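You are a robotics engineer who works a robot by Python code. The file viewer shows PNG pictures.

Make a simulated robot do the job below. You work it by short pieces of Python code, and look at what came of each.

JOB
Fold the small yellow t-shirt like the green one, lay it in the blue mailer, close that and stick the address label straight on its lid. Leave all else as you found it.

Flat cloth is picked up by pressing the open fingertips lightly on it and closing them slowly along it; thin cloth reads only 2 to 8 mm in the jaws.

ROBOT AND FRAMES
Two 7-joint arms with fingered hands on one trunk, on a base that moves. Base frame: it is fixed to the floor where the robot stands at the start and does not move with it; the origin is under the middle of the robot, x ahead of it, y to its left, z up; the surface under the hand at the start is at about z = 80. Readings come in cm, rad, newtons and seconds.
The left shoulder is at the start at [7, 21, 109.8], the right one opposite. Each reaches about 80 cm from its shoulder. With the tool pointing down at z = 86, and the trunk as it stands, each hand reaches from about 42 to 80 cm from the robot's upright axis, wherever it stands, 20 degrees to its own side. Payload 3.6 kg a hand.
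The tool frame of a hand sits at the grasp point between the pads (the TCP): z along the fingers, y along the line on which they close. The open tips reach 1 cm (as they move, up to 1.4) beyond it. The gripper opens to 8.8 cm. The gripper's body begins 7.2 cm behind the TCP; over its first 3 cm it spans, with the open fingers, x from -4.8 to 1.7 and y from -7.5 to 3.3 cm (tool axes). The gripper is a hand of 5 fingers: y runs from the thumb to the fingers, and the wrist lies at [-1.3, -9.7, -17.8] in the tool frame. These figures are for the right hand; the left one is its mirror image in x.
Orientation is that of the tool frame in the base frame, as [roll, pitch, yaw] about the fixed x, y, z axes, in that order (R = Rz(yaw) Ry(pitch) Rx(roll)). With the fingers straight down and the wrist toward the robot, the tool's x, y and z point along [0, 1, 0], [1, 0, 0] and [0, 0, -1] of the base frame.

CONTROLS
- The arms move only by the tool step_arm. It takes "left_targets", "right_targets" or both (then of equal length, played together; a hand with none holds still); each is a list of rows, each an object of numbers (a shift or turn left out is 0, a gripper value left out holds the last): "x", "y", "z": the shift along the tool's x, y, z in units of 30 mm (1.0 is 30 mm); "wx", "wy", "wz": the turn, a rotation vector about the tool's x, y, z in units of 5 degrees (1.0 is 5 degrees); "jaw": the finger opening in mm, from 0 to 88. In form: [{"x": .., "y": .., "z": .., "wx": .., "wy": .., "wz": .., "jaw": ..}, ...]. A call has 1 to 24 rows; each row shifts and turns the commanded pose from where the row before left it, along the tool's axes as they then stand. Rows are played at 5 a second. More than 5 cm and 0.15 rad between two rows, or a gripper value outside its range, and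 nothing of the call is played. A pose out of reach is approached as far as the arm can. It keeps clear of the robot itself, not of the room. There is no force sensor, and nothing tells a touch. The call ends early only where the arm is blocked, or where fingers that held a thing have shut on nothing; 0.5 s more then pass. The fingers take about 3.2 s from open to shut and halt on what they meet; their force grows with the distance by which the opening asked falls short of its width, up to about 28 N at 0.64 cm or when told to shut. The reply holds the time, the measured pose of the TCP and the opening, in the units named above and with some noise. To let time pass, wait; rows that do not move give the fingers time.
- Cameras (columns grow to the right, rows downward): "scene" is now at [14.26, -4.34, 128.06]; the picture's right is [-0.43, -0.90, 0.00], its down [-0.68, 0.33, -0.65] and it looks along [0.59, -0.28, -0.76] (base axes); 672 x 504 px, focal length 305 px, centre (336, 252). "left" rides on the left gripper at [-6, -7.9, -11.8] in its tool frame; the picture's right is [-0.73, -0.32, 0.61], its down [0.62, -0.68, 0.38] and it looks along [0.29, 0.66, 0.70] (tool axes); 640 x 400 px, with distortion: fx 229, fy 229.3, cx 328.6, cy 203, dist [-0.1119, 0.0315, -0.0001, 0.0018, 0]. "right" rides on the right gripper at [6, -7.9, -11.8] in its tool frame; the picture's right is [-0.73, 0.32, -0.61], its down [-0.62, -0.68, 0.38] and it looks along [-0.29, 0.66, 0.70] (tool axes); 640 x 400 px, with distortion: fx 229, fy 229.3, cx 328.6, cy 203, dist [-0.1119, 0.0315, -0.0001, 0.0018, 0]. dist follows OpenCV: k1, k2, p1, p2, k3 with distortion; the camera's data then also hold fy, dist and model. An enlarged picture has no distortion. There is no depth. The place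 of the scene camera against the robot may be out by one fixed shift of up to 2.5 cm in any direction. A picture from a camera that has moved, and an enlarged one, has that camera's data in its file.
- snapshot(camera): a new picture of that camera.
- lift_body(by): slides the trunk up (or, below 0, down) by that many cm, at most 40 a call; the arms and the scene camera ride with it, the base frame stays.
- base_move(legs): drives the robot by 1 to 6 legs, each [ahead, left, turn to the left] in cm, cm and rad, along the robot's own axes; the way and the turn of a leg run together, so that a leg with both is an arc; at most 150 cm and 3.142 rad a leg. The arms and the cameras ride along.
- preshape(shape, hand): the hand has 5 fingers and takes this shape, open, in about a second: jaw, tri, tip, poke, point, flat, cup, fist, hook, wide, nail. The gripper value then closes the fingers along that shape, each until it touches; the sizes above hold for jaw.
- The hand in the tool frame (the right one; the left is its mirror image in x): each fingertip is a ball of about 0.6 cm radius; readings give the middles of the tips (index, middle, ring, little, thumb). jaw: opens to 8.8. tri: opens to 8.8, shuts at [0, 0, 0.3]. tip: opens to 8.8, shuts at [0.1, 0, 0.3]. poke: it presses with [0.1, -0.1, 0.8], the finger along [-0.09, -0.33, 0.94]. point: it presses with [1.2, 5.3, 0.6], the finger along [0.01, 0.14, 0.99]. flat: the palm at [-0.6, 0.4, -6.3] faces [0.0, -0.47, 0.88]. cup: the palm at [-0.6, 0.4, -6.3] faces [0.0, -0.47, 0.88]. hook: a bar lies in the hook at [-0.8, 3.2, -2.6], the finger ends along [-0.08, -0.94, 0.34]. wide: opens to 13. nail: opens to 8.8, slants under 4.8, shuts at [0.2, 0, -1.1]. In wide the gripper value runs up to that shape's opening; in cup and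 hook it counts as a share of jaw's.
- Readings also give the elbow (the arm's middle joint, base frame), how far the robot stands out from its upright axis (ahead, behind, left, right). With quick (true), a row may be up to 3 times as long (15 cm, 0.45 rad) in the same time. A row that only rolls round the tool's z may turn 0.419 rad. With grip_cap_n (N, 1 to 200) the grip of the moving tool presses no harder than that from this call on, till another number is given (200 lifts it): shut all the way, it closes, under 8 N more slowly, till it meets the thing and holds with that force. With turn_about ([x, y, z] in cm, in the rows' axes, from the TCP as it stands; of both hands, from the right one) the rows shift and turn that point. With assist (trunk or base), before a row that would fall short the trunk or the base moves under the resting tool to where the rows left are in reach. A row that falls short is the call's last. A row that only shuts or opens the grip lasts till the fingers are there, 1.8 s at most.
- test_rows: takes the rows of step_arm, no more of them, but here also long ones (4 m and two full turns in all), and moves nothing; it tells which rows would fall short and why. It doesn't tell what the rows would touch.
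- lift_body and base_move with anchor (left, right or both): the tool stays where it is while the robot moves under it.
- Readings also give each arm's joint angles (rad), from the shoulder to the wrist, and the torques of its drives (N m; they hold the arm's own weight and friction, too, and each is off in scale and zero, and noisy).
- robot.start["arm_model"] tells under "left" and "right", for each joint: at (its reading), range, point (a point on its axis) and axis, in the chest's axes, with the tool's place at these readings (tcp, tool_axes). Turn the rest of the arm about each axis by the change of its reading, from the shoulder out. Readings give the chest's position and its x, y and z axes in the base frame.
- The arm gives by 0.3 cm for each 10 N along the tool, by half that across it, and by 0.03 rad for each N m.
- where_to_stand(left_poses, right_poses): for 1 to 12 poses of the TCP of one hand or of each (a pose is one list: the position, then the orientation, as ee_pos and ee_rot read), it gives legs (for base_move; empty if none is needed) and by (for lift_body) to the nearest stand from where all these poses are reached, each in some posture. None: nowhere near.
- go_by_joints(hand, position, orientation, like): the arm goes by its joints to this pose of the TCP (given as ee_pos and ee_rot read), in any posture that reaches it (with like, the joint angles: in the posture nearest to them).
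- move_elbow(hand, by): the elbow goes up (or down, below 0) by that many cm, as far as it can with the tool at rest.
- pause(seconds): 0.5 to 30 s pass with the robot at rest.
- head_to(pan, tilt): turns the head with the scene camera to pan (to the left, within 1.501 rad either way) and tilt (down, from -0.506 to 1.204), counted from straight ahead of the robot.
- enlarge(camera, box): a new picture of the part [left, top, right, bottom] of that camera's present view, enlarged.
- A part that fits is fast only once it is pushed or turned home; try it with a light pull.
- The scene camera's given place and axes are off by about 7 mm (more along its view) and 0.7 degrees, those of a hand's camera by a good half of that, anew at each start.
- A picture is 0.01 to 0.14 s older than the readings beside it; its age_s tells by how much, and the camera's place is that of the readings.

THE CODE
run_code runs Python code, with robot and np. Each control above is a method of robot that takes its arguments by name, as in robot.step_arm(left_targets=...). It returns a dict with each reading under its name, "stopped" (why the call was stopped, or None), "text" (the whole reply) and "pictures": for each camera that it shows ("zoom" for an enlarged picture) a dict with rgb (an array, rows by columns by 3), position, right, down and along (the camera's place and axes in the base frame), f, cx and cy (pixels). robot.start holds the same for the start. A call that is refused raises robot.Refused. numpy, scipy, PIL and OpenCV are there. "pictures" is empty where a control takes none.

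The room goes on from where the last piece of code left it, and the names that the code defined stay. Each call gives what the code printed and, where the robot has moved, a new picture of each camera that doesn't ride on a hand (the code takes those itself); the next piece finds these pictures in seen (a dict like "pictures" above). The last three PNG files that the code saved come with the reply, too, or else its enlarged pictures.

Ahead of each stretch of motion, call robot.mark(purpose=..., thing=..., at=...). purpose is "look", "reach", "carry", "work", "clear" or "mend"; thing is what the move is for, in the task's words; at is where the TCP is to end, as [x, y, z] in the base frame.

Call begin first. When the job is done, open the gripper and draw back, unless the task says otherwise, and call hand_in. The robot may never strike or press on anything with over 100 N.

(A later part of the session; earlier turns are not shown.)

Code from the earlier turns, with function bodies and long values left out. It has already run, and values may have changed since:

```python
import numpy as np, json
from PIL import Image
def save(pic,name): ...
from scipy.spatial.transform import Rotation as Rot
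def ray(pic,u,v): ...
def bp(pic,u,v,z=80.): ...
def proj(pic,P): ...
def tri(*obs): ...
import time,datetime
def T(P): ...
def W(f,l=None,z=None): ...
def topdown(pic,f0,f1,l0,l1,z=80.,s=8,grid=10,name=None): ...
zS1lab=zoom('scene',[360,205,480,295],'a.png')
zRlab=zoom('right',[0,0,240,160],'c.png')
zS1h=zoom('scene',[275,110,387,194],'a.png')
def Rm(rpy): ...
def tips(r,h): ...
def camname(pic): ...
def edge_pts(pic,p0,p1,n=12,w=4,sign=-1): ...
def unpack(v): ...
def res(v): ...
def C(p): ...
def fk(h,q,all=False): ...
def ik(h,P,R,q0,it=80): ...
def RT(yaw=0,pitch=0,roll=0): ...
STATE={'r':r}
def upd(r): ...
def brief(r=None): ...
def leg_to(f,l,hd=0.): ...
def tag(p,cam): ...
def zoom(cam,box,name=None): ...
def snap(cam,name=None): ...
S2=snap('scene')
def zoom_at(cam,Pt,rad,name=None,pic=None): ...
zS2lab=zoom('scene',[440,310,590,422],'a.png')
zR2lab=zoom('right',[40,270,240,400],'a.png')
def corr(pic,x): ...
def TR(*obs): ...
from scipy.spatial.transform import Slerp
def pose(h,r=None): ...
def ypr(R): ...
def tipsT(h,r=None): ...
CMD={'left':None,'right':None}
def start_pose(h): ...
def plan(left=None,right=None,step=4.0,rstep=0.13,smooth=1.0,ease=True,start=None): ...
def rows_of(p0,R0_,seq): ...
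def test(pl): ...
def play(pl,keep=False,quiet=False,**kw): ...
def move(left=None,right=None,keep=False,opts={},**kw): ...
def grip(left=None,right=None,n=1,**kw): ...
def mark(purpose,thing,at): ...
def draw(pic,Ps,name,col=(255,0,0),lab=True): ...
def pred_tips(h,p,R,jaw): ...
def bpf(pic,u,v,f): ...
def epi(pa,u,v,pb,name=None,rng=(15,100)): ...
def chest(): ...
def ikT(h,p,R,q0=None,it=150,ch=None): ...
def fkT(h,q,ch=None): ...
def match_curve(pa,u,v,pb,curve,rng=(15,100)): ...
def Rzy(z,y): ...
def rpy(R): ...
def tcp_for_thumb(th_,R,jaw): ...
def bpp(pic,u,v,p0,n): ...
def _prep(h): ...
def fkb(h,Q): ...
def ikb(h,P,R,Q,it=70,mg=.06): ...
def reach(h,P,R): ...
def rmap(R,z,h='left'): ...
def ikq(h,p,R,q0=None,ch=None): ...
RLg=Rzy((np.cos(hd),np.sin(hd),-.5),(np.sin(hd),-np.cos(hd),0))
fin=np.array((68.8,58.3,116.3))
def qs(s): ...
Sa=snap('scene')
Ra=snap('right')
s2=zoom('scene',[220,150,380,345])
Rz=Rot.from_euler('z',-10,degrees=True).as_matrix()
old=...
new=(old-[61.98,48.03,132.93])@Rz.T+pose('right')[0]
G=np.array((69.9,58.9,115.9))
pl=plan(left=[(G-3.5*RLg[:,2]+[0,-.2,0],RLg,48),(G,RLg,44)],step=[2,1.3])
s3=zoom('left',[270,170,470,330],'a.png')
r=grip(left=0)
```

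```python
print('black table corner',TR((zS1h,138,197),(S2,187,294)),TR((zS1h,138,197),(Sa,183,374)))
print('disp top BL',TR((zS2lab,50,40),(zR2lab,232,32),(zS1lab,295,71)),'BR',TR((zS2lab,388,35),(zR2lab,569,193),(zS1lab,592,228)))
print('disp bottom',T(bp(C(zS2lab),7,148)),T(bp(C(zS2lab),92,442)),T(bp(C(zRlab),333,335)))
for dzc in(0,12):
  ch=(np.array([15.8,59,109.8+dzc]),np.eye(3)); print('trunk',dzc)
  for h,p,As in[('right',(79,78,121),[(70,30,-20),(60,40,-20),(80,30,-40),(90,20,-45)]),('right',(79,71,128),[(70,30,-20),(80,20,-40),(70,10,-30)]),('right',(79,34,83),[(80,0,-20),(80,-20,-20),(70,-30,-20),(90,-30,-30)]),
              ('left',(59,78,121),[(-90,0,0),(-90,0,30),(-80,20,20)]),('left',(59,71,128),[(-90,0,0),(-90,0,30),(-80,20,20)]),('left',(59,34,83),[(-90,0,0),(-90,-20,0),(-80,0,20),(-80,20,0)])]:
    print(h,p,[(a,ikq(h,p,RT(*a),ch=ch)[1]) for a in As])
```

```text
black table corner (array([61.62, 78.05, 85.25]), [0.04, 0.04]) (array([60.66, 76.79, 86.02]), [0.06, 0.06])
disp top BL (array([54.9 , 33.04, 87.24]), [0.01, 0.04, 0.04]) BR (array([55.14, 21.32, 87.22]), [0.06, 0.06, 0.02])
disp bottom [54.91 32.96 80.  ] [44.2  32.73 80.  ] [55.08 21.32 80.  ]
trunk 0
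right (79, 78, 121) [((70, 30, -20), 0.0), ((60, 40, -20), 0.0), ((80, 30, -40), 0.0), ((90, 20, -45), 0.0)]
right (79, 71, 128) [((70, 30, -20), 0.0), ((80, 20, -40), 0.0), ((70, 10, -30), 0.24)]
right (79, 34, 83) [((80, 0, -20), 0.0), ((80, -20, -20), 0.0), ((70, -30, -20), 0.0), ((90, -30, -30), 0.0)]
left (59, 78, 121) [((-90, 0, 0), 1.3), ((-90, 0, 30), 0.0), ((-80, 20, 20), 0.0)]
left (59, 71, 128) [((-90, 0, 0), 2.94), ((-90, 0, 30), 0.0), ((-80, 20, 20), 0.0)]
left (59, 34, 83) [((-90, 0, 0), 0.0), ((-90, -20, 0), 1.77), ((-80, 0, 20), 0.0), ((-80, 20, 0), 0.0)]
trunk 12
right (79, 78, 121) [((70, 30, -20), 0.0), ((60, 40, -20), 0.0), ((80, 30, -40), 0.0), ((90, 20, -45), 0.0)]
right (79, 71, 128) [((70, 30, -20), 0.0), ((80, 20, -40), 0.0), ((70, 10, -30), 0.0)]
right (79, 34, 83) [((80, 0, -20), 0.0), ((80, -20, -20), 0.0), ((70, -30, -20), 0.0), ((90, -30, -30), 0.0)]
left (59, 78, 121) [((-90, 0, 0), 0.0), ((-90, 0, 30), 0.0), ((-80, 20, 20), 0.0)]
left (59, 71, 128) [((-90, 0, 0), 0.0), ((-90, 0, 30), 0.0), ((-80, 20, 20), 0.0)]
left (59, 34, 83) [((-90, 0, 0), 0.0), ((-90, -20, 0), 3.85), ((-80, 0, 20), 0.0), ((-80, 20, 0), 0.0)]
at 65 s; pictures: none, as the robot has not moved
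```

```python
RLs=RT(-85,10,30); RRs=RT(75,25,-25)
wl=[((62,60,120),Slerp([0,1],Rot.from_matrix([pose('left')[1],RLs]))(.5).as_matrix()),((56,62,129),RLs)]
wr=[((76,61,131.5),Slerp([0,1],Rot.from_matrix([pose('right')[1],RRs]))(.5).as_matrix()),((76,62,129),RRs)]
pl=plan(left=wl,right=wr,step=2,rstep=.1)
print([round(float(np.linalg.norm(a[0]-b[0])),1) for a,b in zip(pl['left'][1],pl['right'][1])])
t=test(pl)
if 'every row is in reach' in t['text']:
    mark('work','yellow t-shirt, spread it by the shoulders',(56,62,129))
    play(pl); brief(); print(STATE['r']['right_fingertips'],STATE['r']['left_fingertips']); time.sleep(1.5)
    Ra=snap('right','a.png'); La=snap('left','b.png')
```

```text
[18.0, 17.7, 17.5, 17.5, 17.7, 18.0, 17.9, 17.8, 17.8, 18.2, 18.7, 19.5, 20.0]
every row is in reach
left fingertips at the last pose, as now bent (base frame): [[76.7, 31.9, 128.5], [78.2, 32.0, 129.1], [79.1, 31.9, 130.0], [79.7, 31.7, 131.6], [77.5, 32.8, 128.6]]
right fingertips at the last pose, as now bent (base frame): [[95.5, 24.8, 128.8], [96.5, 23.8, 129.4], [96.5, 22.1, 129.9], [96.8, 21.3, 131.3], [95.2, 23.8, 129.3]]
 left err=[ 0.08  0.09 -0.06] ang=0.3
 right err=[0.   0.11 0.05] ang=0.3
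t=68.7 stopped=None
 left: T=[ 56.08  62.09 128.94] grip=0.0 q=[ 2.31  0.87 -1.4   1.7   2.15 -1.24 -0.55] elbow=[ 34.52  92.71 124.9 ]
 right: T=[ 76.    62.11 129.05] grip=0.05 q=[ 2.04 -0.07 -1.2   0.57  1.78 -1.   -0.62] elbow=[ 45.33  34.03 124.4 ]
 base f,l=[11.45 50.12] head-TH=-0.001 chest z=109.6 headpt=[0.0, 0.55]
[[0.59, 0.82, 0.37], [-0.92, 0.88, 0.47], [-2.32, 0.05, 0.06], [-3.63, 0.21, -1.0], [-0.13, 0.28, -0.22]] [[-0.48, 0.54, 0.4], [1.03, -0.08, 0.42], [2.29, -0.15, 0.11], [3.57, 0.1, -0.94], [-0.03, -0.59, 0.29]]
at 71 s; pictures: scene, a.png, b.png
```

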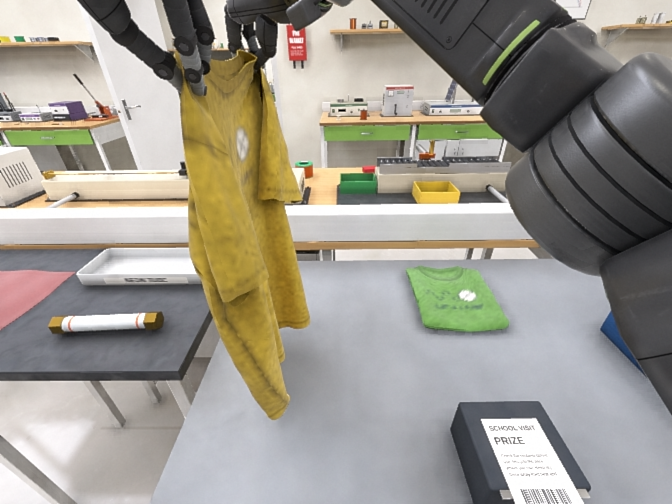

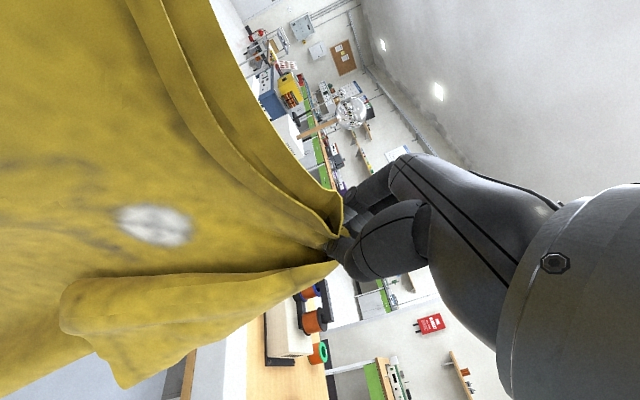

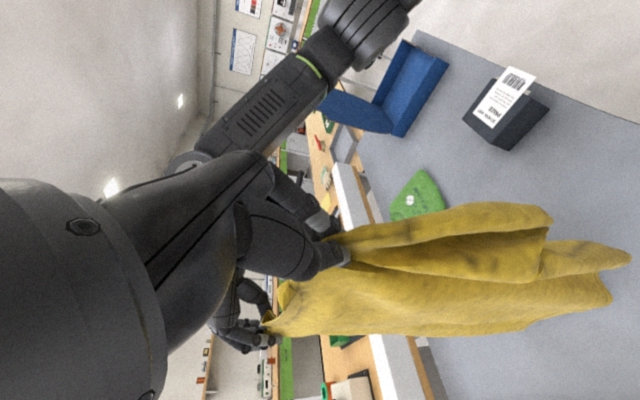

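```python
Sa=snap('scene'); La=snap('left'); Ra=snap('right')
s1=zoom('scene',[100,40,380,250],'a.png'); s2=zoom('scene',[110,230,390,440],'b.png'); s3=zoom('left',[380,180,640,350],'c.png')
```

```text
at 72 s; pictures: a.png, b.png, c.png
```

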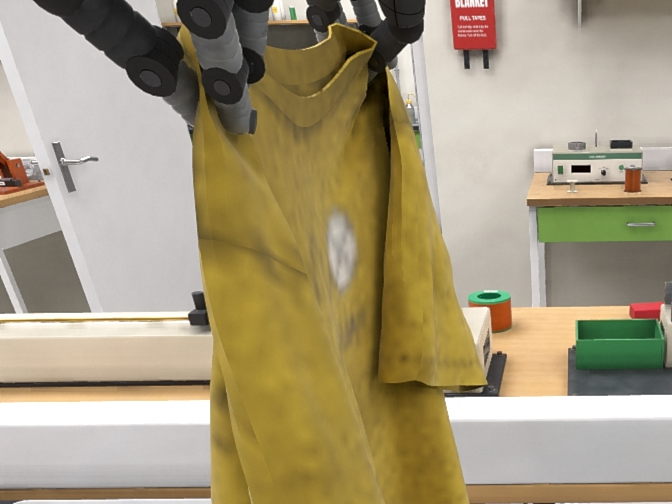

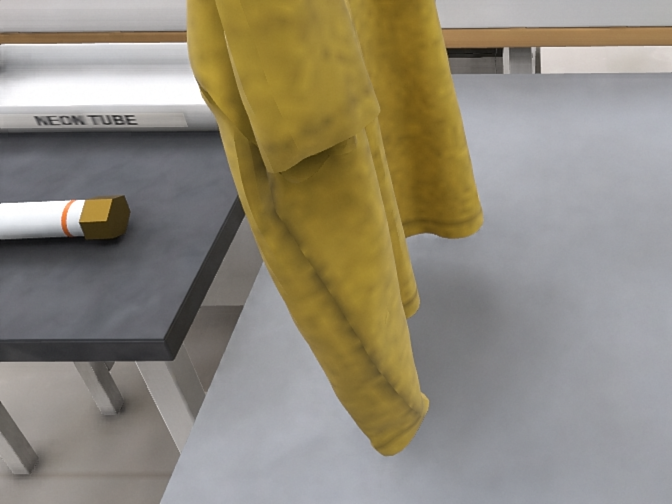

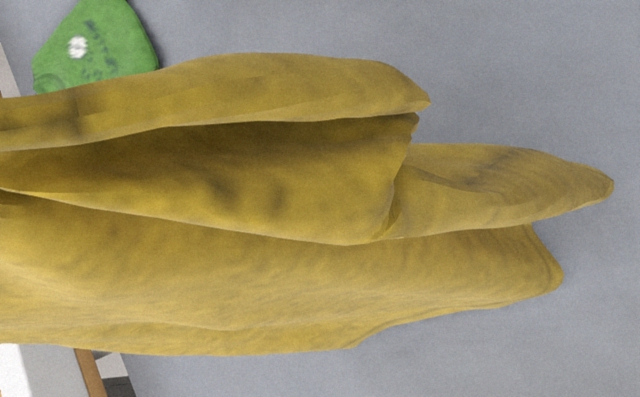

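```python
s4=zoom('right',[0,220,290,400],'a.png')
print('near sleeve tip',TR((s2,275,173),(s3,430,103)))
print('near sleeve right',TR((s2,380,115),(s3,370,60)),TR((s2,380,115),(s3,418,118)))
print('hem near',TR((s2,388,456),(s3,613,187)))
print('hem seam',TR((s2,429,402),(s3,505,148)),TR((s2,429,402),(s3,540,152)))
print('hem mid',TR((s2,419,305),(s3,563,277)),TR((s2,419,305),(s3,530,225)))
print('far sleeve',TR((s1,380,381),(Ra,70,283)),TR((s1,487,385),(Ra,123,388)),TR((s1,487,385),(Ra,62,325)))
print('logo',TR((s1,342,250),(Ra,154,225)))
print('collar front',TR((s1,305,97),(Ra,190,110)))
print('armpit near',TR((s2,200,88),(s3,385,237)))
```

```text
near sleeve tip (array([ 51.13,  61.66, 110.11]), [0.05, 0.05])
near sleeve right (array([ 52.11,  58.42, 111.11]), [1.31, 1.31]) (array([ 53.38,  59.69, 109.55]), [2.23, 2.23])
hem near (array([55.11, 61.32, 82.12]), [0.07, 0.07])
hem seam (array([56.2 , 58.25, 86.58]), [0.2, 0.2]) (array([55.66, 58.69, 86.47]), [0.49, 0.49])
hem mid (array([61.13, 62.53, 86.72]), [3.17, 3.17]) (array([59.05, 60.99, 89.87]), [2.26, 2.26])
far sleeve (array([ 69.73,  62.07, 113.33]), [0.05, 0.05]) (array([ 77.24,  56.74, 109.93]), [0.06, 0.06]) (array([ 70.45,  57.71, 113.18]), [1.99, 1.99])
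logo (array([ 69.26,  63.  , 121.13]), [0.1, 0.1])
collar front (array([ 65.08,  62.1 , 128.51]), [0.03, 0.03])
armpit near (array([ 54.34,  65.41, 112.26]), [0.18, 0.18])
at 72 s; pictures: a.png
```

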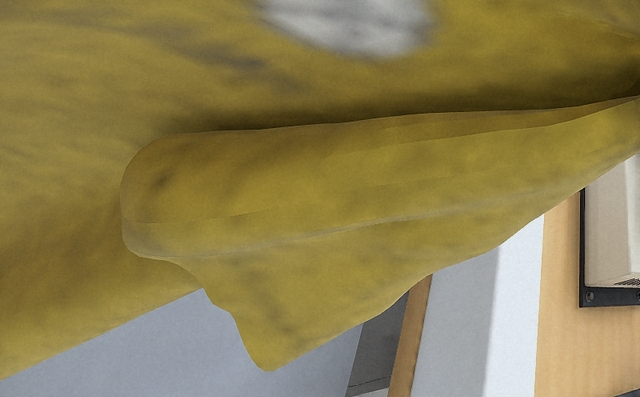

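```python
mark('carry','yellow t-shirt, stand in front of the folding place',(56,62,129))
leg=leg_to(15.0,58.0); print(leg)
r=upd(robot.base_move(legs=[leg],anchor='both')); CMD.update(left=None,right=None); brief(); print(r['text'].split('time:')[0])
RLs=pose('left')[1]; RRs=pose('right')[1]
fl,fr=58.3,78.5
wl=[((fl,42,128),RT(-85,10,25)),((fl,41,123),RT(-85,12,25)),((fl,49,112),RT(-88,18,20)),((fl,60,102),RT(-90,25,15)),((fl,70,95),RT(-90,30,10))]
wr=[((fr,42,128),RT(80,10,-25)),((fr,41,123),RT(80,8,-25)),((fr,49,110),RT(80,5,-25)),((fr-1,60,97),RT(80,0,-25)),((fr,70,93),RT(80,0,-28))]
pl=plan(left=wl,right=wr,step=[3,2,3,3,3]); t=test(pl)
print([round(float(np.linalg.norm(a[0]-b[0])),1) for a,b in zip(pl['left'][1],pl['right'][1])])
```

```text
[3.541243925251331, 7.87910949287361, 0.0013000000000000234]
t=74.5 stopped=None
 left: T=[ 56.04  62.05 128.98] grip=0.0 q=[ 2.39  0.73 -1.41  1.79  2.09 -1.14 -0.31] elbow=[ 38.79  97.26 128.  ]
 right: T=[ 75.9   61.95 129.01] grip=0.05 q=[ 2.01  0.3  -1.23  1.11  1.76 -1.01 -0.41] elbow=[ 49.14  30.63 123.3 ]
 base f,l=[15.01 58.02] head-TH=0.004 chest z=109.62 headpt=[0.0, 0.55]

every row is in reach
left fingertips at the last pose, as now bent (base frame): [[81.9, 38.1, 94.8], [83.5, 38.0, 94.8], [84.7, 37.8, 95.2], [85.9, 37.7, 96.4], [82.8, 38.8, 94.4]]
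right fingertips at the last pose, as now bent (base frame): [[101.1, 30.8, 92.4], [102.2, 30.1, 93.1], [102.5, 28.8, 94.2], [103.2, 28.5, 95.7], [101.0, 30.2, 93.3]]
[19.9, 19.9, 20.0, 20.0, 20.1, 20.1, 20.2, 20.2, 20.2, 20.2, 20.2, 20.2, 20.2, 20.3, 20.3, 20.2, 20.1, 20.0, 20.0, 19.9, 19.9, 19.9, 20.0, 20.1, 20.2, 20.3]
at 75 s; pictures: scene
```

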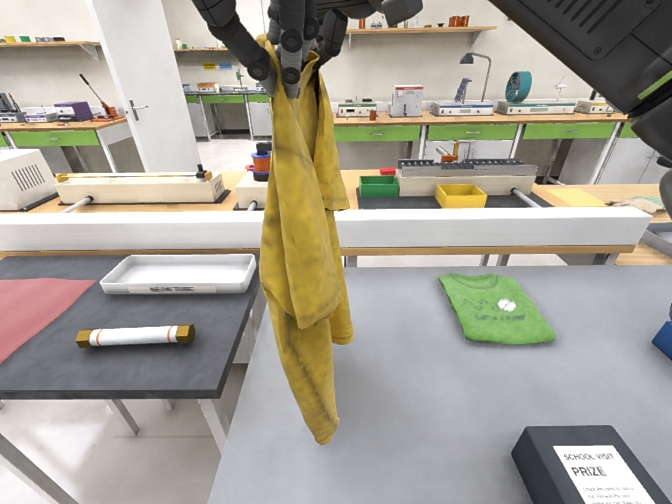

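```python
mark('work','yellow t-shirt, lean it face up to free the sleeves',(fl,70,95))
play(pl)
r=upd(robot.head_to(pan=0.0,tilt=0.85)); brief()
Ra=snap('right','a.png'); La=snap('left','b.png')
```

```text
left err=[-0.03 -0.12 -0.07] ang=0.1
 right err=[-0.04 -0.11  0.04] ang=0.4
 left err=[ 0.05 -0.01 -0.06] ang=0.2
 right err=[-0.03  0.1   0.01] ang=0.2
t=82.5 stopped=None
 left: T=[58.34 70.   94.95] grip=0.0 q=[ 1.35  1.23 -1.46  2.09  2.43 -0.65 -1.26] elbow=[ 34.73 107.07 107.2 ]
 right: T=[78.47 70.1  93.04] grip=0.04 q=[ 1.76  0.05 -1.89  1.16  1.6  -0.61 -0.35] elbow=[ 52.67  38.15 114.5 ]
 base f,l=[15.01 58.01] head-TH=0.004 chest z=109.62 headpt=[0.0, 0.848]
at 82 s; pictures: scene, a.png, b.png
```

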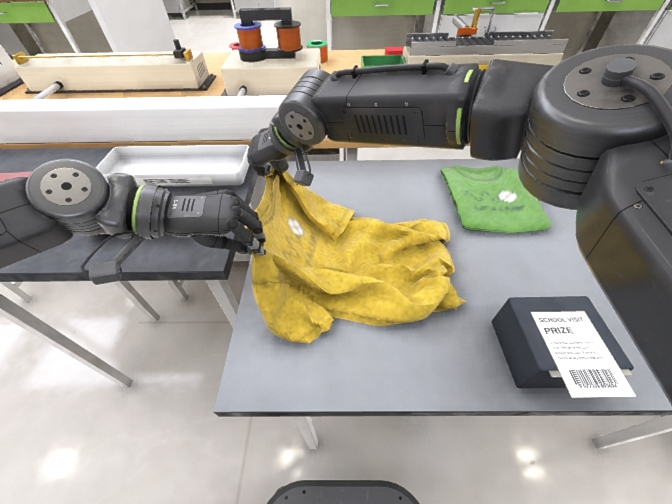

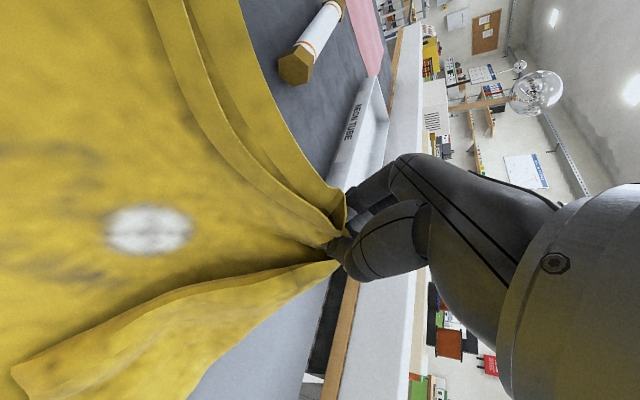

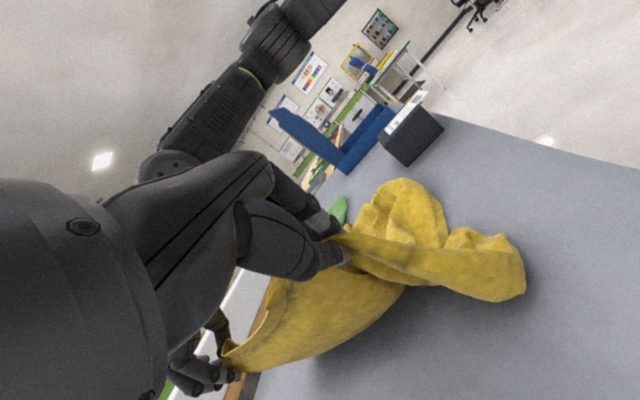

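```python
Sa=snap('scene'); s1=zoom('scene',[225,160,485,355],'a.png')
topdown(C(s1),40,100,25,85,z=81.5,s=12,grid=5,name='b.png');
s3=zoom('left',[200,160,560,390],'c.png')
```

```text
at 82 s; pictures: a.png, b.png, c.png
```

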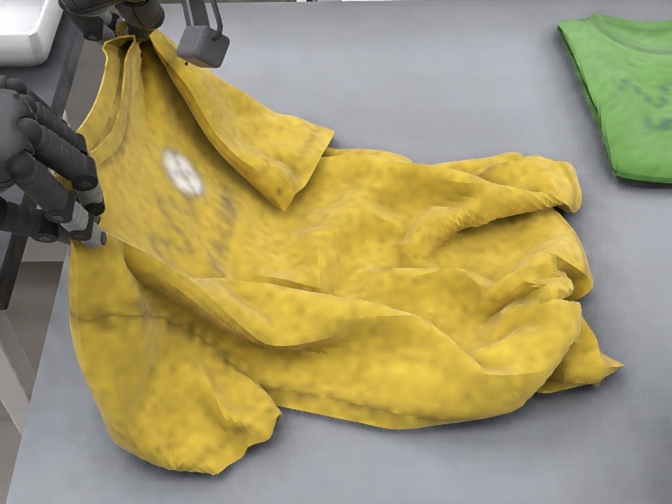

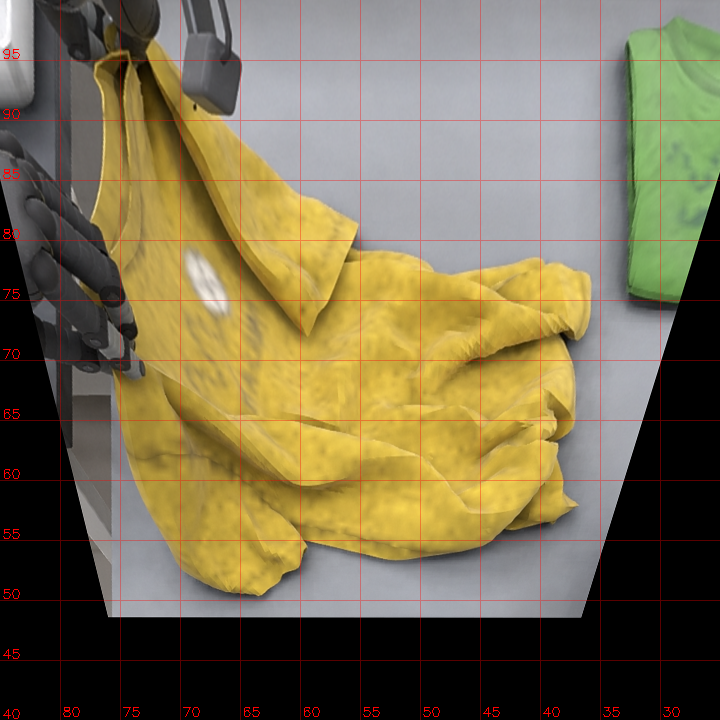

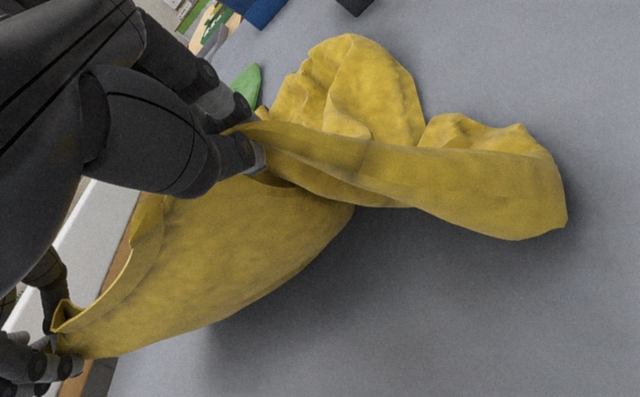

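```python
print('touch-down',T(bp(C(s3),355,207)))
wl=[((58.2,72.5,88),RT(-90,22,6)),((58.2,73,82.8),RT(-90,15,3))]
wr=[((78.7,72,87.5),RT(80,-2,-28)),((78.7,72.5,82.8),RT(80,-4,-28))]
pl=plan(left=wl,right=wr,step=2); t=test(pl)
if 'every row is in reach' in t['text']:
    mark('work','yellow t-shirt, lay the shoulders down',(58.2,73,82.8))
    play(pl)
    grip(left=22,right=22)
    mark('reach','yellow t-shirt, sleeve seams',(54,72,93))
    move(left=[((58,73.5,87),None,30),((54,74,94),RT(-80,5,3),40)],right=[((78.7,72.7,87.5),None,30),((79,66,96),RT(45,5,-10),40)],step=[2,2.5])
    brief()
    Sa=snap('scene'); Ra=snap('right','a.png'); La=snap('left','b.png'); s1=zoom('scene',[210,170,480,372],'c.png')
```

```text
touch-down [63.68 60.41 80.  ]
every row is in reach
left fingertips at the last pose, as now bent (base frame): [[83.0, 41.0, 82.5], [84.6, 40.8, 82.5], [85.8, 40.4, 82.8], [87.0, 40.0, 84.0], [83.9, 41.8, 82.4]]
right fingertips at the last pose, as now bent (base frame): [[102.3, 32.8, 82.1], [103.5, 32.2, 82.8], [103.8, 30.9, 83.9], [104.6, 30.8, 85.4], [102.3, 32.3, 83.0]]
 left err=[-0.03  0.08 -0.03] ang=0.2
 right err=[ 0.   -0.01  0.  ] ang=0.2
grip 2.36 2.3 None
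 left err=[ 0.04 -0.02  0.01] ang=0.2
 right err=[ 0.01 -0.01  0.08] ang=0.3
t=88.6 stopped=None
 left: T=[54.04 73.98 94.01] grip=4.03 q=[ 1.63  1.28 -1.59  2.27  1.91 -0.91 -0.53] elbow=[ 33.58 107.63 110.3 ]
 right: T=[79.01 65.99 96.08] grip=3.94 q=[ 1.58  0.16 -1.48  1.23  1.16 -1.01  0.33] elbow=[ 53.   35.1 110.3]
 base f,l=[15.01 58.01] head-TH=0.004 chest z=109.56 headpt=[0.0, 0.848]
at 89 s; pictures: scene, a.png, b.png, c.png
```

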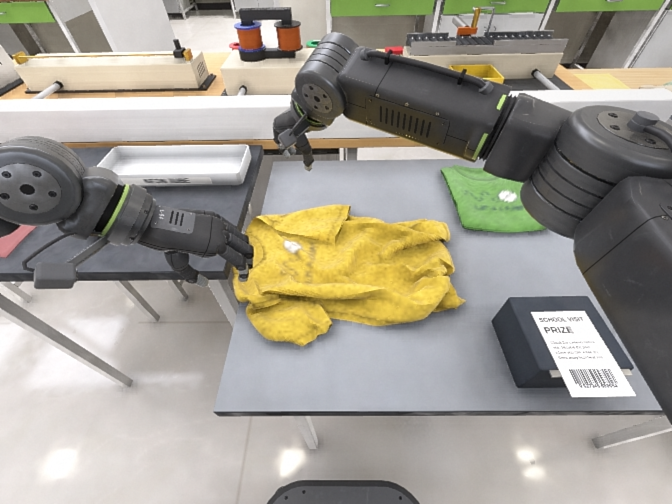

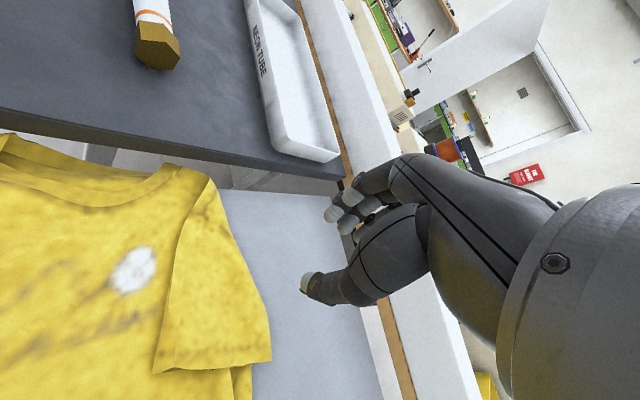

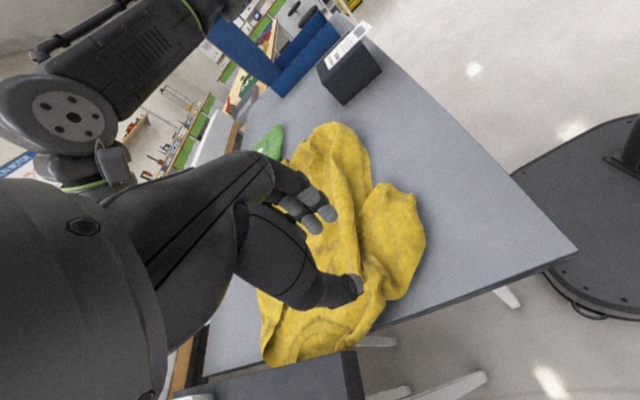

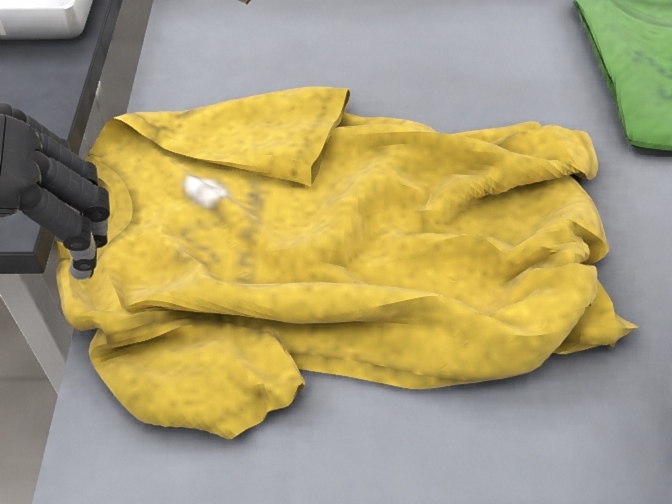

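```python
zf=zoom('scene',[240,190,360,280]); zn=zoom('scene',[225,265,345,355]); zr=zoom('right',[110,150,310,390],'a.png'); zl=zoom('left',[300,180,460,360],'b.png')
a=topdown(C(zf),64,86,52,80,z=81,s=22,grid=2); b=topdown(C(zn),46,64,52,80,z=81,s=22,grid=2)
Image.fromarray(np.vstack([a,b])).save('c.png')
```

```text
at 89 s; pictures: a.png, b.png, c.png
```

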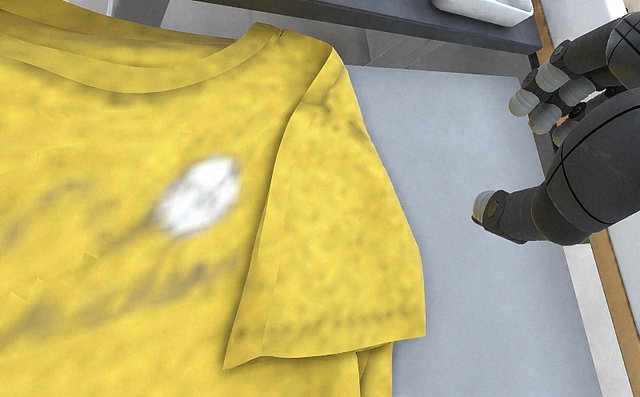

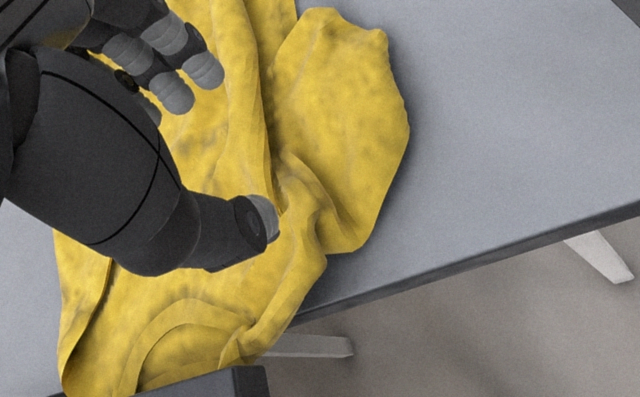

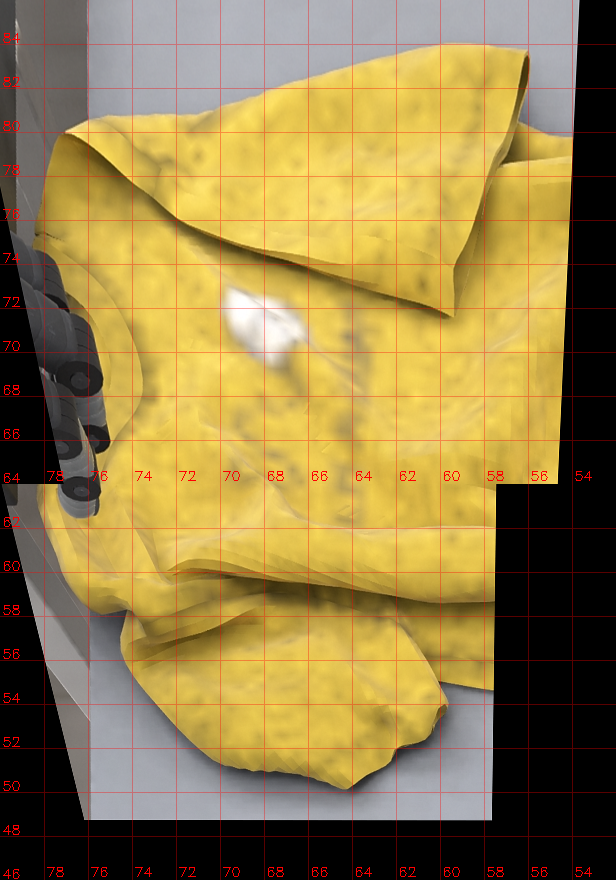

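```python
def inv_td(pic,f,l,z=81): return proj(C(pic),W(f,l,z))[0]
cf=[inv_td(zf,*p) for p in[(80,77),(79,75.3),(77.5,73.7),(76,72),(75,70),(74,66),(72.5,62),(71.6,59.5)]]
for uv in[(333,47),(318,75),(300,103),(287,125),(275,165),(262,220),(245,290),(224,368)]: print('far edge',uv,match_curve(zr,*uv,zf,cf,rng=(10,60)))
print('seam',TR((zr,328,102),(zf,*inv_td(zf,78.3,72.7))))
print('tip',TR((zr,224,368),(zf,*inv_td(zf,71.6,59.45))),'pit',TR((zr,425,337),(zf,*inv_td(zf,83.7,56.1))))
print('logo',TR((zr,200,195),(zf,*inv_td(zf,71.3,68))))
cn=[inv_td(zn,*p) for p in[(58.2,74.2),(57,74.5),(55.5,74),(53.5,72.3),(51.6,70.3),(51,68),(50.2,64.3)]]
for uv in[(327,253),(358,250),(372,228),(390,185),(409,135),(405,100),(386,45)]: print('near edge',uv,match_curve(zl,*uv,zn,cn,rng=(10,60)))
save(zf,'a.png'); save(zn,'b.png')
```

```text
far edge (333, 47) (array([78.31, 76.62, 82.71]), array([ 88.5 , 152.01]), np.float64(8.3))
far edge (318, 75) (array([77.16, 74.48, 82.52]), array([132.49, 173.07]), np.float64(0.3))
far edge (300, 103) (array([76.21, 72.78, 81.64]), array([177.86, 206.53]), np.float64(0.3))
far edge (287, 125) (array([75.47, 71.43, 81.27]), array([213.3 , 227.28]), np.float64(0.6))
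far edge (275, 165) (array([74.69, 69.01, 81.08]), array([274.06, 245.22]), np.float64(1.1))
far edge (262, 220) (array([73.8 , 65.99, 81.18]), array([354.15, 259.37]), np.float64(0.7))
far edge (245, 290) (array([72.94, 62.63, 80.76]), array([443.88, 283.75]), np.float64(0.1))
far edge (224, 368) (array([71.96, 59.46, 80.67]), array([528.31, 305.91]), np.float64(1.8))
seam (array([78.18, 72.82, 81.15]), [0.16, 0.16])
tip (array([71.97, 59.45, 80.6 ]), [0.01, 0.01]) pit (array([81.74, 56.15, 82.7 ]), [0.04, 0.04])
logo (array([71.25, 67.98, 81.05]), [0.01, 0.01])
near edge (327, 253) (array([58.17, 74.29, 80.8 ]), array([135.23, 210.58]), np.float64(0.7))
near edge (358, 250) (array([56.71, 74.52, 80.26]), array([122.83, 260.94]), np.float64(0.5))
near edge (372, 228) (array([55.42, 73.93, 80.75]), array([130.91, 290.6 ]), np.float64(0.8))
near edge (390, 185) (array([53.65, 72.43, 81.03]), array([167.18, 340.33]), np.float64(0.6))
near edge (409, 135) (array([52.2 , 69.58, 79.05]), array([267.89, 415.75]), np.float64(0.2))
near edge (405, 100) (array([51.15, 68.69, 81.07]), array([281.78, 419.29]), np.float64(0.0))
near edge (386, 45) (array([49.52, 69.61, 87.62]), array([191.26, 366.76]), np.float64(0.6))
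at 89 s; pictures: a.png, b.png
```

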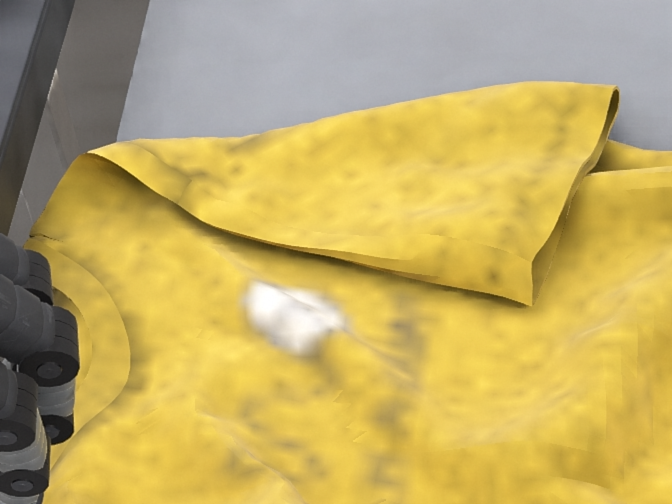

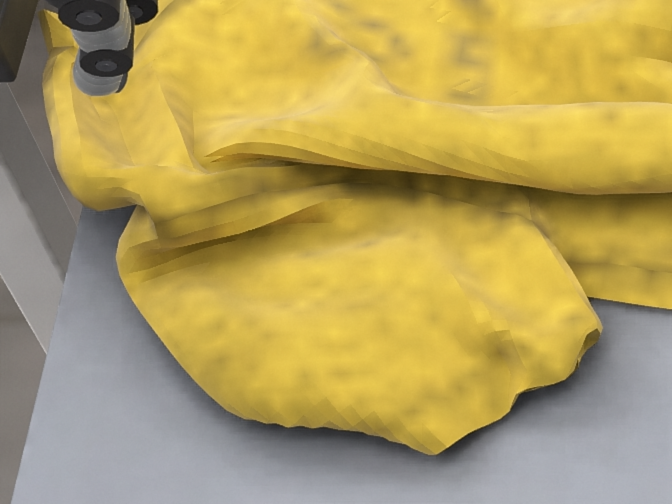

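```python
RLp=RT(-70,0,12); GL=np.array((55.7,73.1,80.95))
RRp=RT(10,32,12); GR=np.array((77.6,72.6,81.95))
print(pred_tips('left',GL,RLp,26)); print(pred_tips('right',GR,RRp,24)); print(pred_tips('right',GR,RRp,0))
wl=[(GL+[0,0,4],RLp,26)]; wr=[(GR+[-2.5,-.4,3],RRp,24)]
t=test(plan(left=wl+[(GL,),(GL,)],right=wr+[(GR+[-2.3,-.4,.2],),(GR,)],step=2))
if 'every row is in reach' in t['text']:
    mark('reach','yellow t-shirt, sleeve seams',GL)
    move(left=wl,right=wr,step=2.2); brief()
    zr=zoom('right',[240,140,460,330]); zl=zoom('left',[250,150,470,330])
    draw(zr,pred_tips('right',GR,RRp,24),'a.png'); draw(zl,pred_tips('left',GL,RLp,26),'b.png')
```

```text
[[55.96 71.17 80.5 ]
 [57.25 71.64 80.79]
 [58.46 72.08 81.43]
 [55.11 74.91 80.66]]
[[79.13 73.44 82.7 ]
 [79.52 72.12 82.45]
 [79.74 70.69 82.5 ]
 [76.24 72.42 80.75]]
[[78.13 73.26 82.07]
 [78.52 71.94 81.82]
 [78.74 70.52 81.86]
 [77.24 72.6  81.38]]
every row is in reach
left fingertips at the last pose, as now bent (base frame): [[80.9, 39.9, 80.5], [82.3, 39.8, 80.9], [83.5, 39.6, 81.3], [84.6, 39.4, 82.7], [81.8, 45.2, 80.8]]
right fingertips at the last pose, as now bent (base frame): [[103.5, 32.6, 83.1], [103.3, 31.2, 82.9], [102.9, 29.8, 82.9], [102.3, 28.5, 83.6], [99.1, 33.2, 80.3]]
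 left err=[-0.22  0.21 -0.11] ang=1.2
 right err=[ 0.13 -0.22  0.05] ang=3.0
t=91.0 stopped=None
 left: T=[55.48 73.31 84.84] grip=2.65 q=[ 1.49  1.21 -1.77  2.36  1.13 -0.73 -0.  ] elbow=[ 35.44 106.74 108.  ]
 right: T=[75.23 71.98 85.  ] grip=2.23 q=[ 1.11  0.14 -1.47  1.49  0.   -0.98  1.53] elbow=[49.97 35.66 96.31]
 base f,l=[15.01 58.01] head-TH=0.004 chest z=109.63 headpt=[0.0, 0.848]
at 91 s; pictures: scene, a.png, b.png
```

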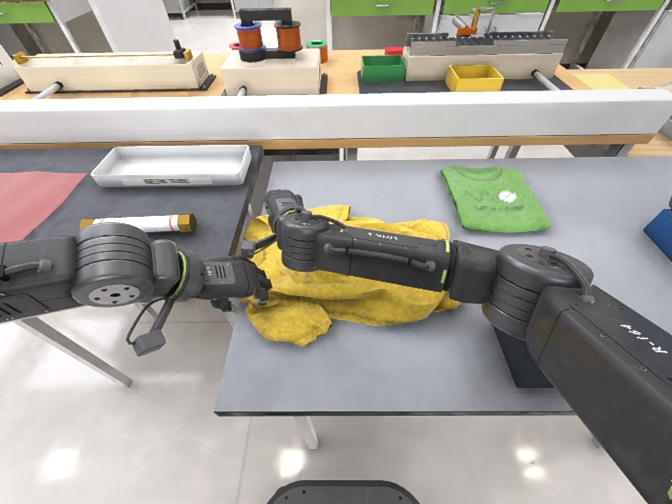

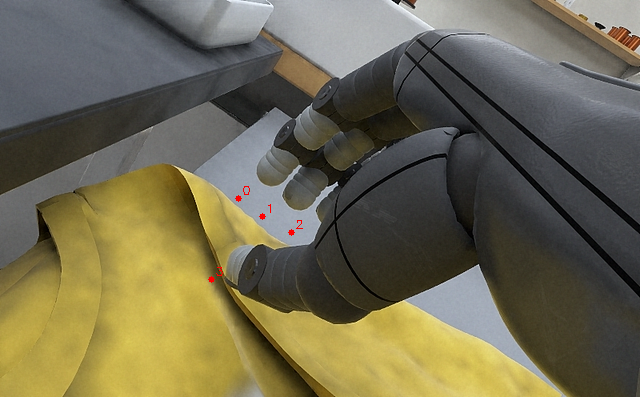

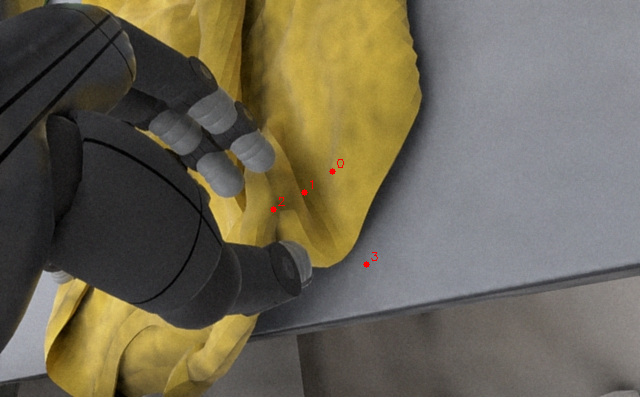

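```python
mark('reach','yellow t-shirt, sleeve seams',GR)
r=upd(robot.move_elbow(hand='right',by=7)); print(r['text'].split('time:')[0]); brief()
print(ypr(pose('right')[1]),ypr(pose('left')[1])); print(tipsT('right'),tipsT('left'))
zr=zoom('right',[240,140,460,330]); draw(zr,pred_tips('right',GR,RRp,24),'a.png')
```

```text
t=91.9 stopped=None
 left: T=[55.47 73.31 84.84] grip=2.65 q=[ 1.49  1.21 -1.77  2.36  1.12 -0.73  0.  ] elbow=[ 35.44 106.74 108.  ]
 right: T=[75.22 72.01 85.01] grip=2.23 q=[ 1.37  0.12 -1.79  1.49  0.09 -0.97  1.86] elbow=[ 52.31  36.1  102.9 ]
 base f,l=[15.01 58.01] head-TH=0.004 chest z=109.67 headpt=[0.0, 0.848]
[10.76 30.21 14.03] [-69.59   0.87  12.72]
[[76.74 72.77 85.8 ]
 [77.17 71.61 85.39]
 [77.45 70.09 85.43]
 [77.56 68.65 86.1 ]
 [73.81 71.82 83.78]] [[55.8  71.45 84.45]
 [57.03 71.87 84.7 ]
 [58.29 72.33 85.26]
 [59.23 72.54 86.57]
 [54.82 75.09 84.61]]
at 92 s; pictures: scene, a.png
```

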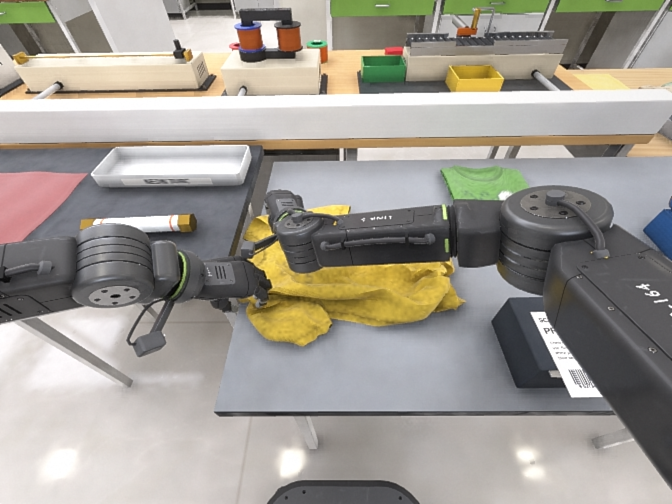

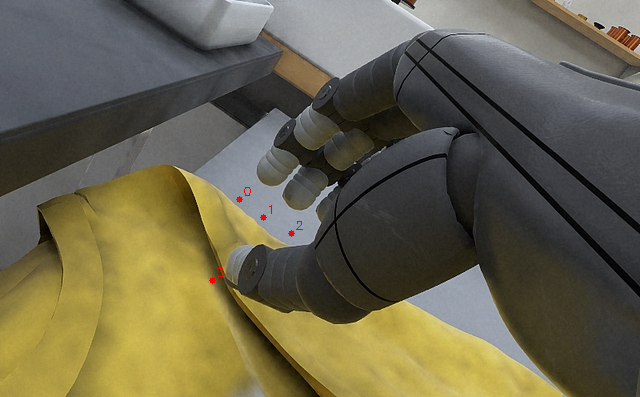

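```python
STD=set(robot.start.keys())
def extra(r):
    for k in r:
        if k not in STD: print('EXTRA',k,':',r[k])
_play=play
def play(pl,**kw):
    try: return _play(pl,**kw)
    finally: extra(STATE['r'])
GR=np.array((78.1,72.9,82.2)); GL=np.array((55.6,73.0,81.0))
wl=[(GL+[0,0,1.3],RLp,26),(GL,RLp,26)]; wr=[(GR+[-2.7,-.5,.05],RRp,24),(GR,RRp,24)]
move(left=wl,right=wr,step=[1.2,.9],smooth=.6,keep=True); brief()
print(tipsT('right'),tipsT('left'))
zr=zoom('right',[240,140,460,330],'a.png'); zl=zoom('left',[250,150,470,330],'b.png')
```

```text
left err=[ 0.12 -0.14  0.25] ang=1.5
 right err=[-0.06  0.01  0.02] ang=2.7
EXTRA left joints allow a turn about the tool's z of : [1.571, -1.047]
EXTRA right joints allow a turn about the tool's z of : [0.349, -2.094]
t=93.7 stopped=None
 left: T=[55.72 72.86 81.25] grip=2.65 q=[ 1.42  1.15 -1.8   2.29  1.08 -0.71 -0.01] elbow=[ 37.07 105.85 106.7 ]
 right: T=[78.04 72.91 82.22] grip=2.27 q=[ 1.31  0.01 -1.83  1.26  0.   -0.95  1.9 ] elbow=[ 51.72  39.69 101.1 ]
 base f,l=[15.01 58.01] head-TH=0.004 chest z=109.64 headpt=[0.0, 0.848]
[[79.55 73.62 83.07]
 [79.93 72.42 82.74]
 [80.11 70.89 82.88]
 [80.09 69.48 83.61]
 [76.67 72.75 80.98]] [[55.91 71.   80.91]
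 [57.25 71.4  81.02]
 [58.53 71.83 81.54]
 [59.53 71.99 82.82]
 [55.08 74.77 81.09]]
at 94 s; pictures: scene, a.png, b.png
```

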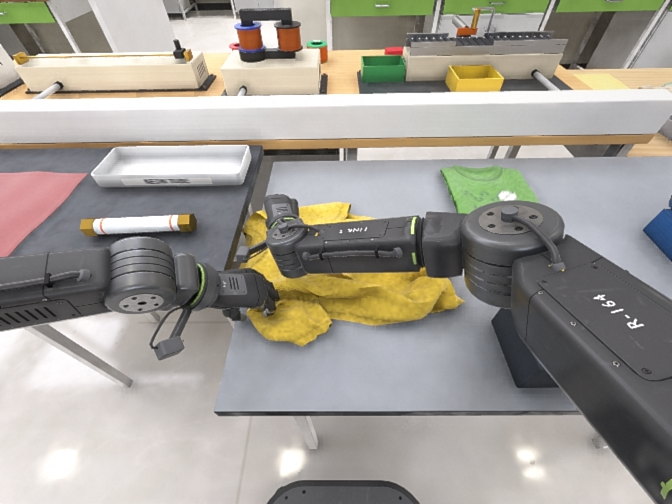

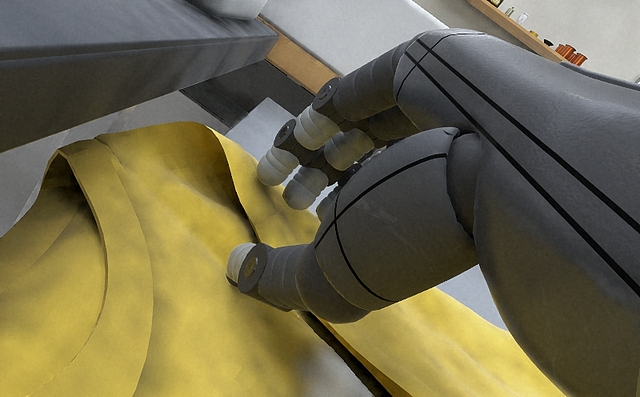

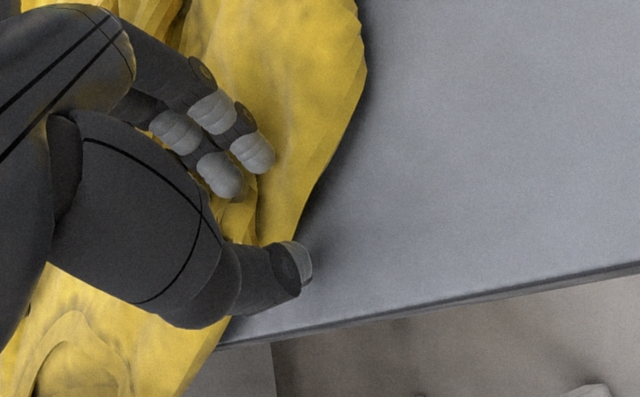

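```python
print(ypr(pose('right')[1]),ypr(pose('left')[1]),STATE['r']['right_ee_rot'],rpy(RRp))
pR,RR_=pose('right'); a=ypr(RR_)
dR=RT(a[0],a[1]-11,a[2]-3)@RR_.T
CR=CMD['right']
pl=plan(left=[(CMD['left'][0]+[0,0,.05],None,0)],right=[(CR[0]+[-.35,0,-.6],dR@CR[1],0)],step=.1,smooth=0,ease=False)
print(len(pl['left'][1]))
for h in pl: pl[h][1].extend([pl[h][1][-1]]*3)
play(pl,keep=True); brief(); print(ypr(pose('right')[1]),ypr(dR@CR[1]))
print(STATE['r']['right_fingertips'],STATE['r']['left_fingertips'])
zr=zoom('right',[240,140,460,330],'a.png'); zl=zoom('left',[250,150,470,330],'b.png')
```

```text
[ 9.39 33.48 10.11] [-70.49  -1.1   11.17] [2.55, -0.147, 1.393] [2.5731104197657277, -0.17724571673371137, 1.4177943066601473]
7
 left err=[ 0.11 -0.15  0.19] ang=1.6
 right err=[ 0.02 -0.05  0.04] ang=2.8
STOP stopped in row 10 (right hand): the held thing left the tool; the commanded pose is now the measured one
EXTRA left joints allow a turn about the tool's z of : [1.396, -1.047]
EXTRA right joints allow a turn about the tool's z of : [0.873, -1.745]
EXTRA stopped in row 10 (right hand) : the held thing left the tool; the commanded pose is now the measured one
Traceback (most recent call last):
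  File "code71", line 9, in <module>
    play(pl,keep=True); brief(); print(ypr(pose('right')[1]),ypr(dR@CR[1]))
    ~~~~^^^^^^^^^^^^^^
  File "code70", line 8, in play
    try: return _play(pl,**kw)
                ~~~~~^^^^^^^^^
  File "code19", line 66, in play
    if bad: print('STOP',r['stopped']); CMD.update({h:None for h in pl}); raise RuntimeError('move fell short')
                                                                          ^^^^^^^^^^^^^^^^^^^^^^^^^^^^^^^^^^^^^
RuntimeError: move fell short
at 97 s; pictures: scene
```

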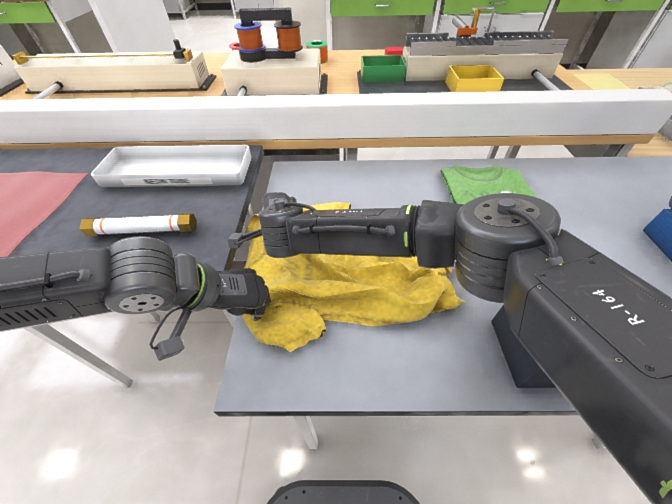

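```python
brief(); print(STATE['r']['right_fingertips'],STATE['r']['left_fingertips']); print(tipsT('right'),tipsT('left'))
zr=zoom('right',[240,140,460,330],'a.png'); zl=zoom('left',[250,150,470,330],'b.png')
```

```text
t=96.5 stopped=stopped in row 10 (right hand): the held thing left the tool; the commanded pose is now the measured one
 left: T=[55.71 72.85 81.24] grip=0.0 q=[ 1.42  1.15 -1.8   2.29  1.08 -0.71 -0.  ] elbow=[ 37.07 105.85 106.7 ]
 right: T=[77.77 72.85 81.64] grip=0.0 q=[ 1.34 -0.03 -1.77  1.21  0.3  -0.96  1.67] elbow=[ 51.88  40.76 102.  ]
 base f,l=[15.01 58.01] head-TH=0.004 chest z=109.63 headpt=[0.0, 0.848]
[[0.73, 0.5, 0.34], [-0.96, -0.08, 0.41], [-2.3, -0.09, 0.02], [-3.55, -0.01, -0.98], [-0.12, 0.58, 0.1]] [[-0.52, 0.02, 0.2], [0.96, 0.1, 0.42], [2.24, -0.23, 0.03], [3.43, 0.0, -0.98], [0.02, 1.11, -0.21]]
[[78.2  73.7  81.61]
 [78.03 71.99 81.12]
 [78.16 70.61 81.31]
 [78.13 69.22 82.1 ]
 [78.36 72.84 81.76]] [[55.27 72.68 80.94]
 [56.7  73.11 81.01]
 [57.71 73.8  81.65]
 [58.71 73.89 82.86]
 [56.06 71.8  81.43]]
at 99 s; pictures: a.png, b.png
```

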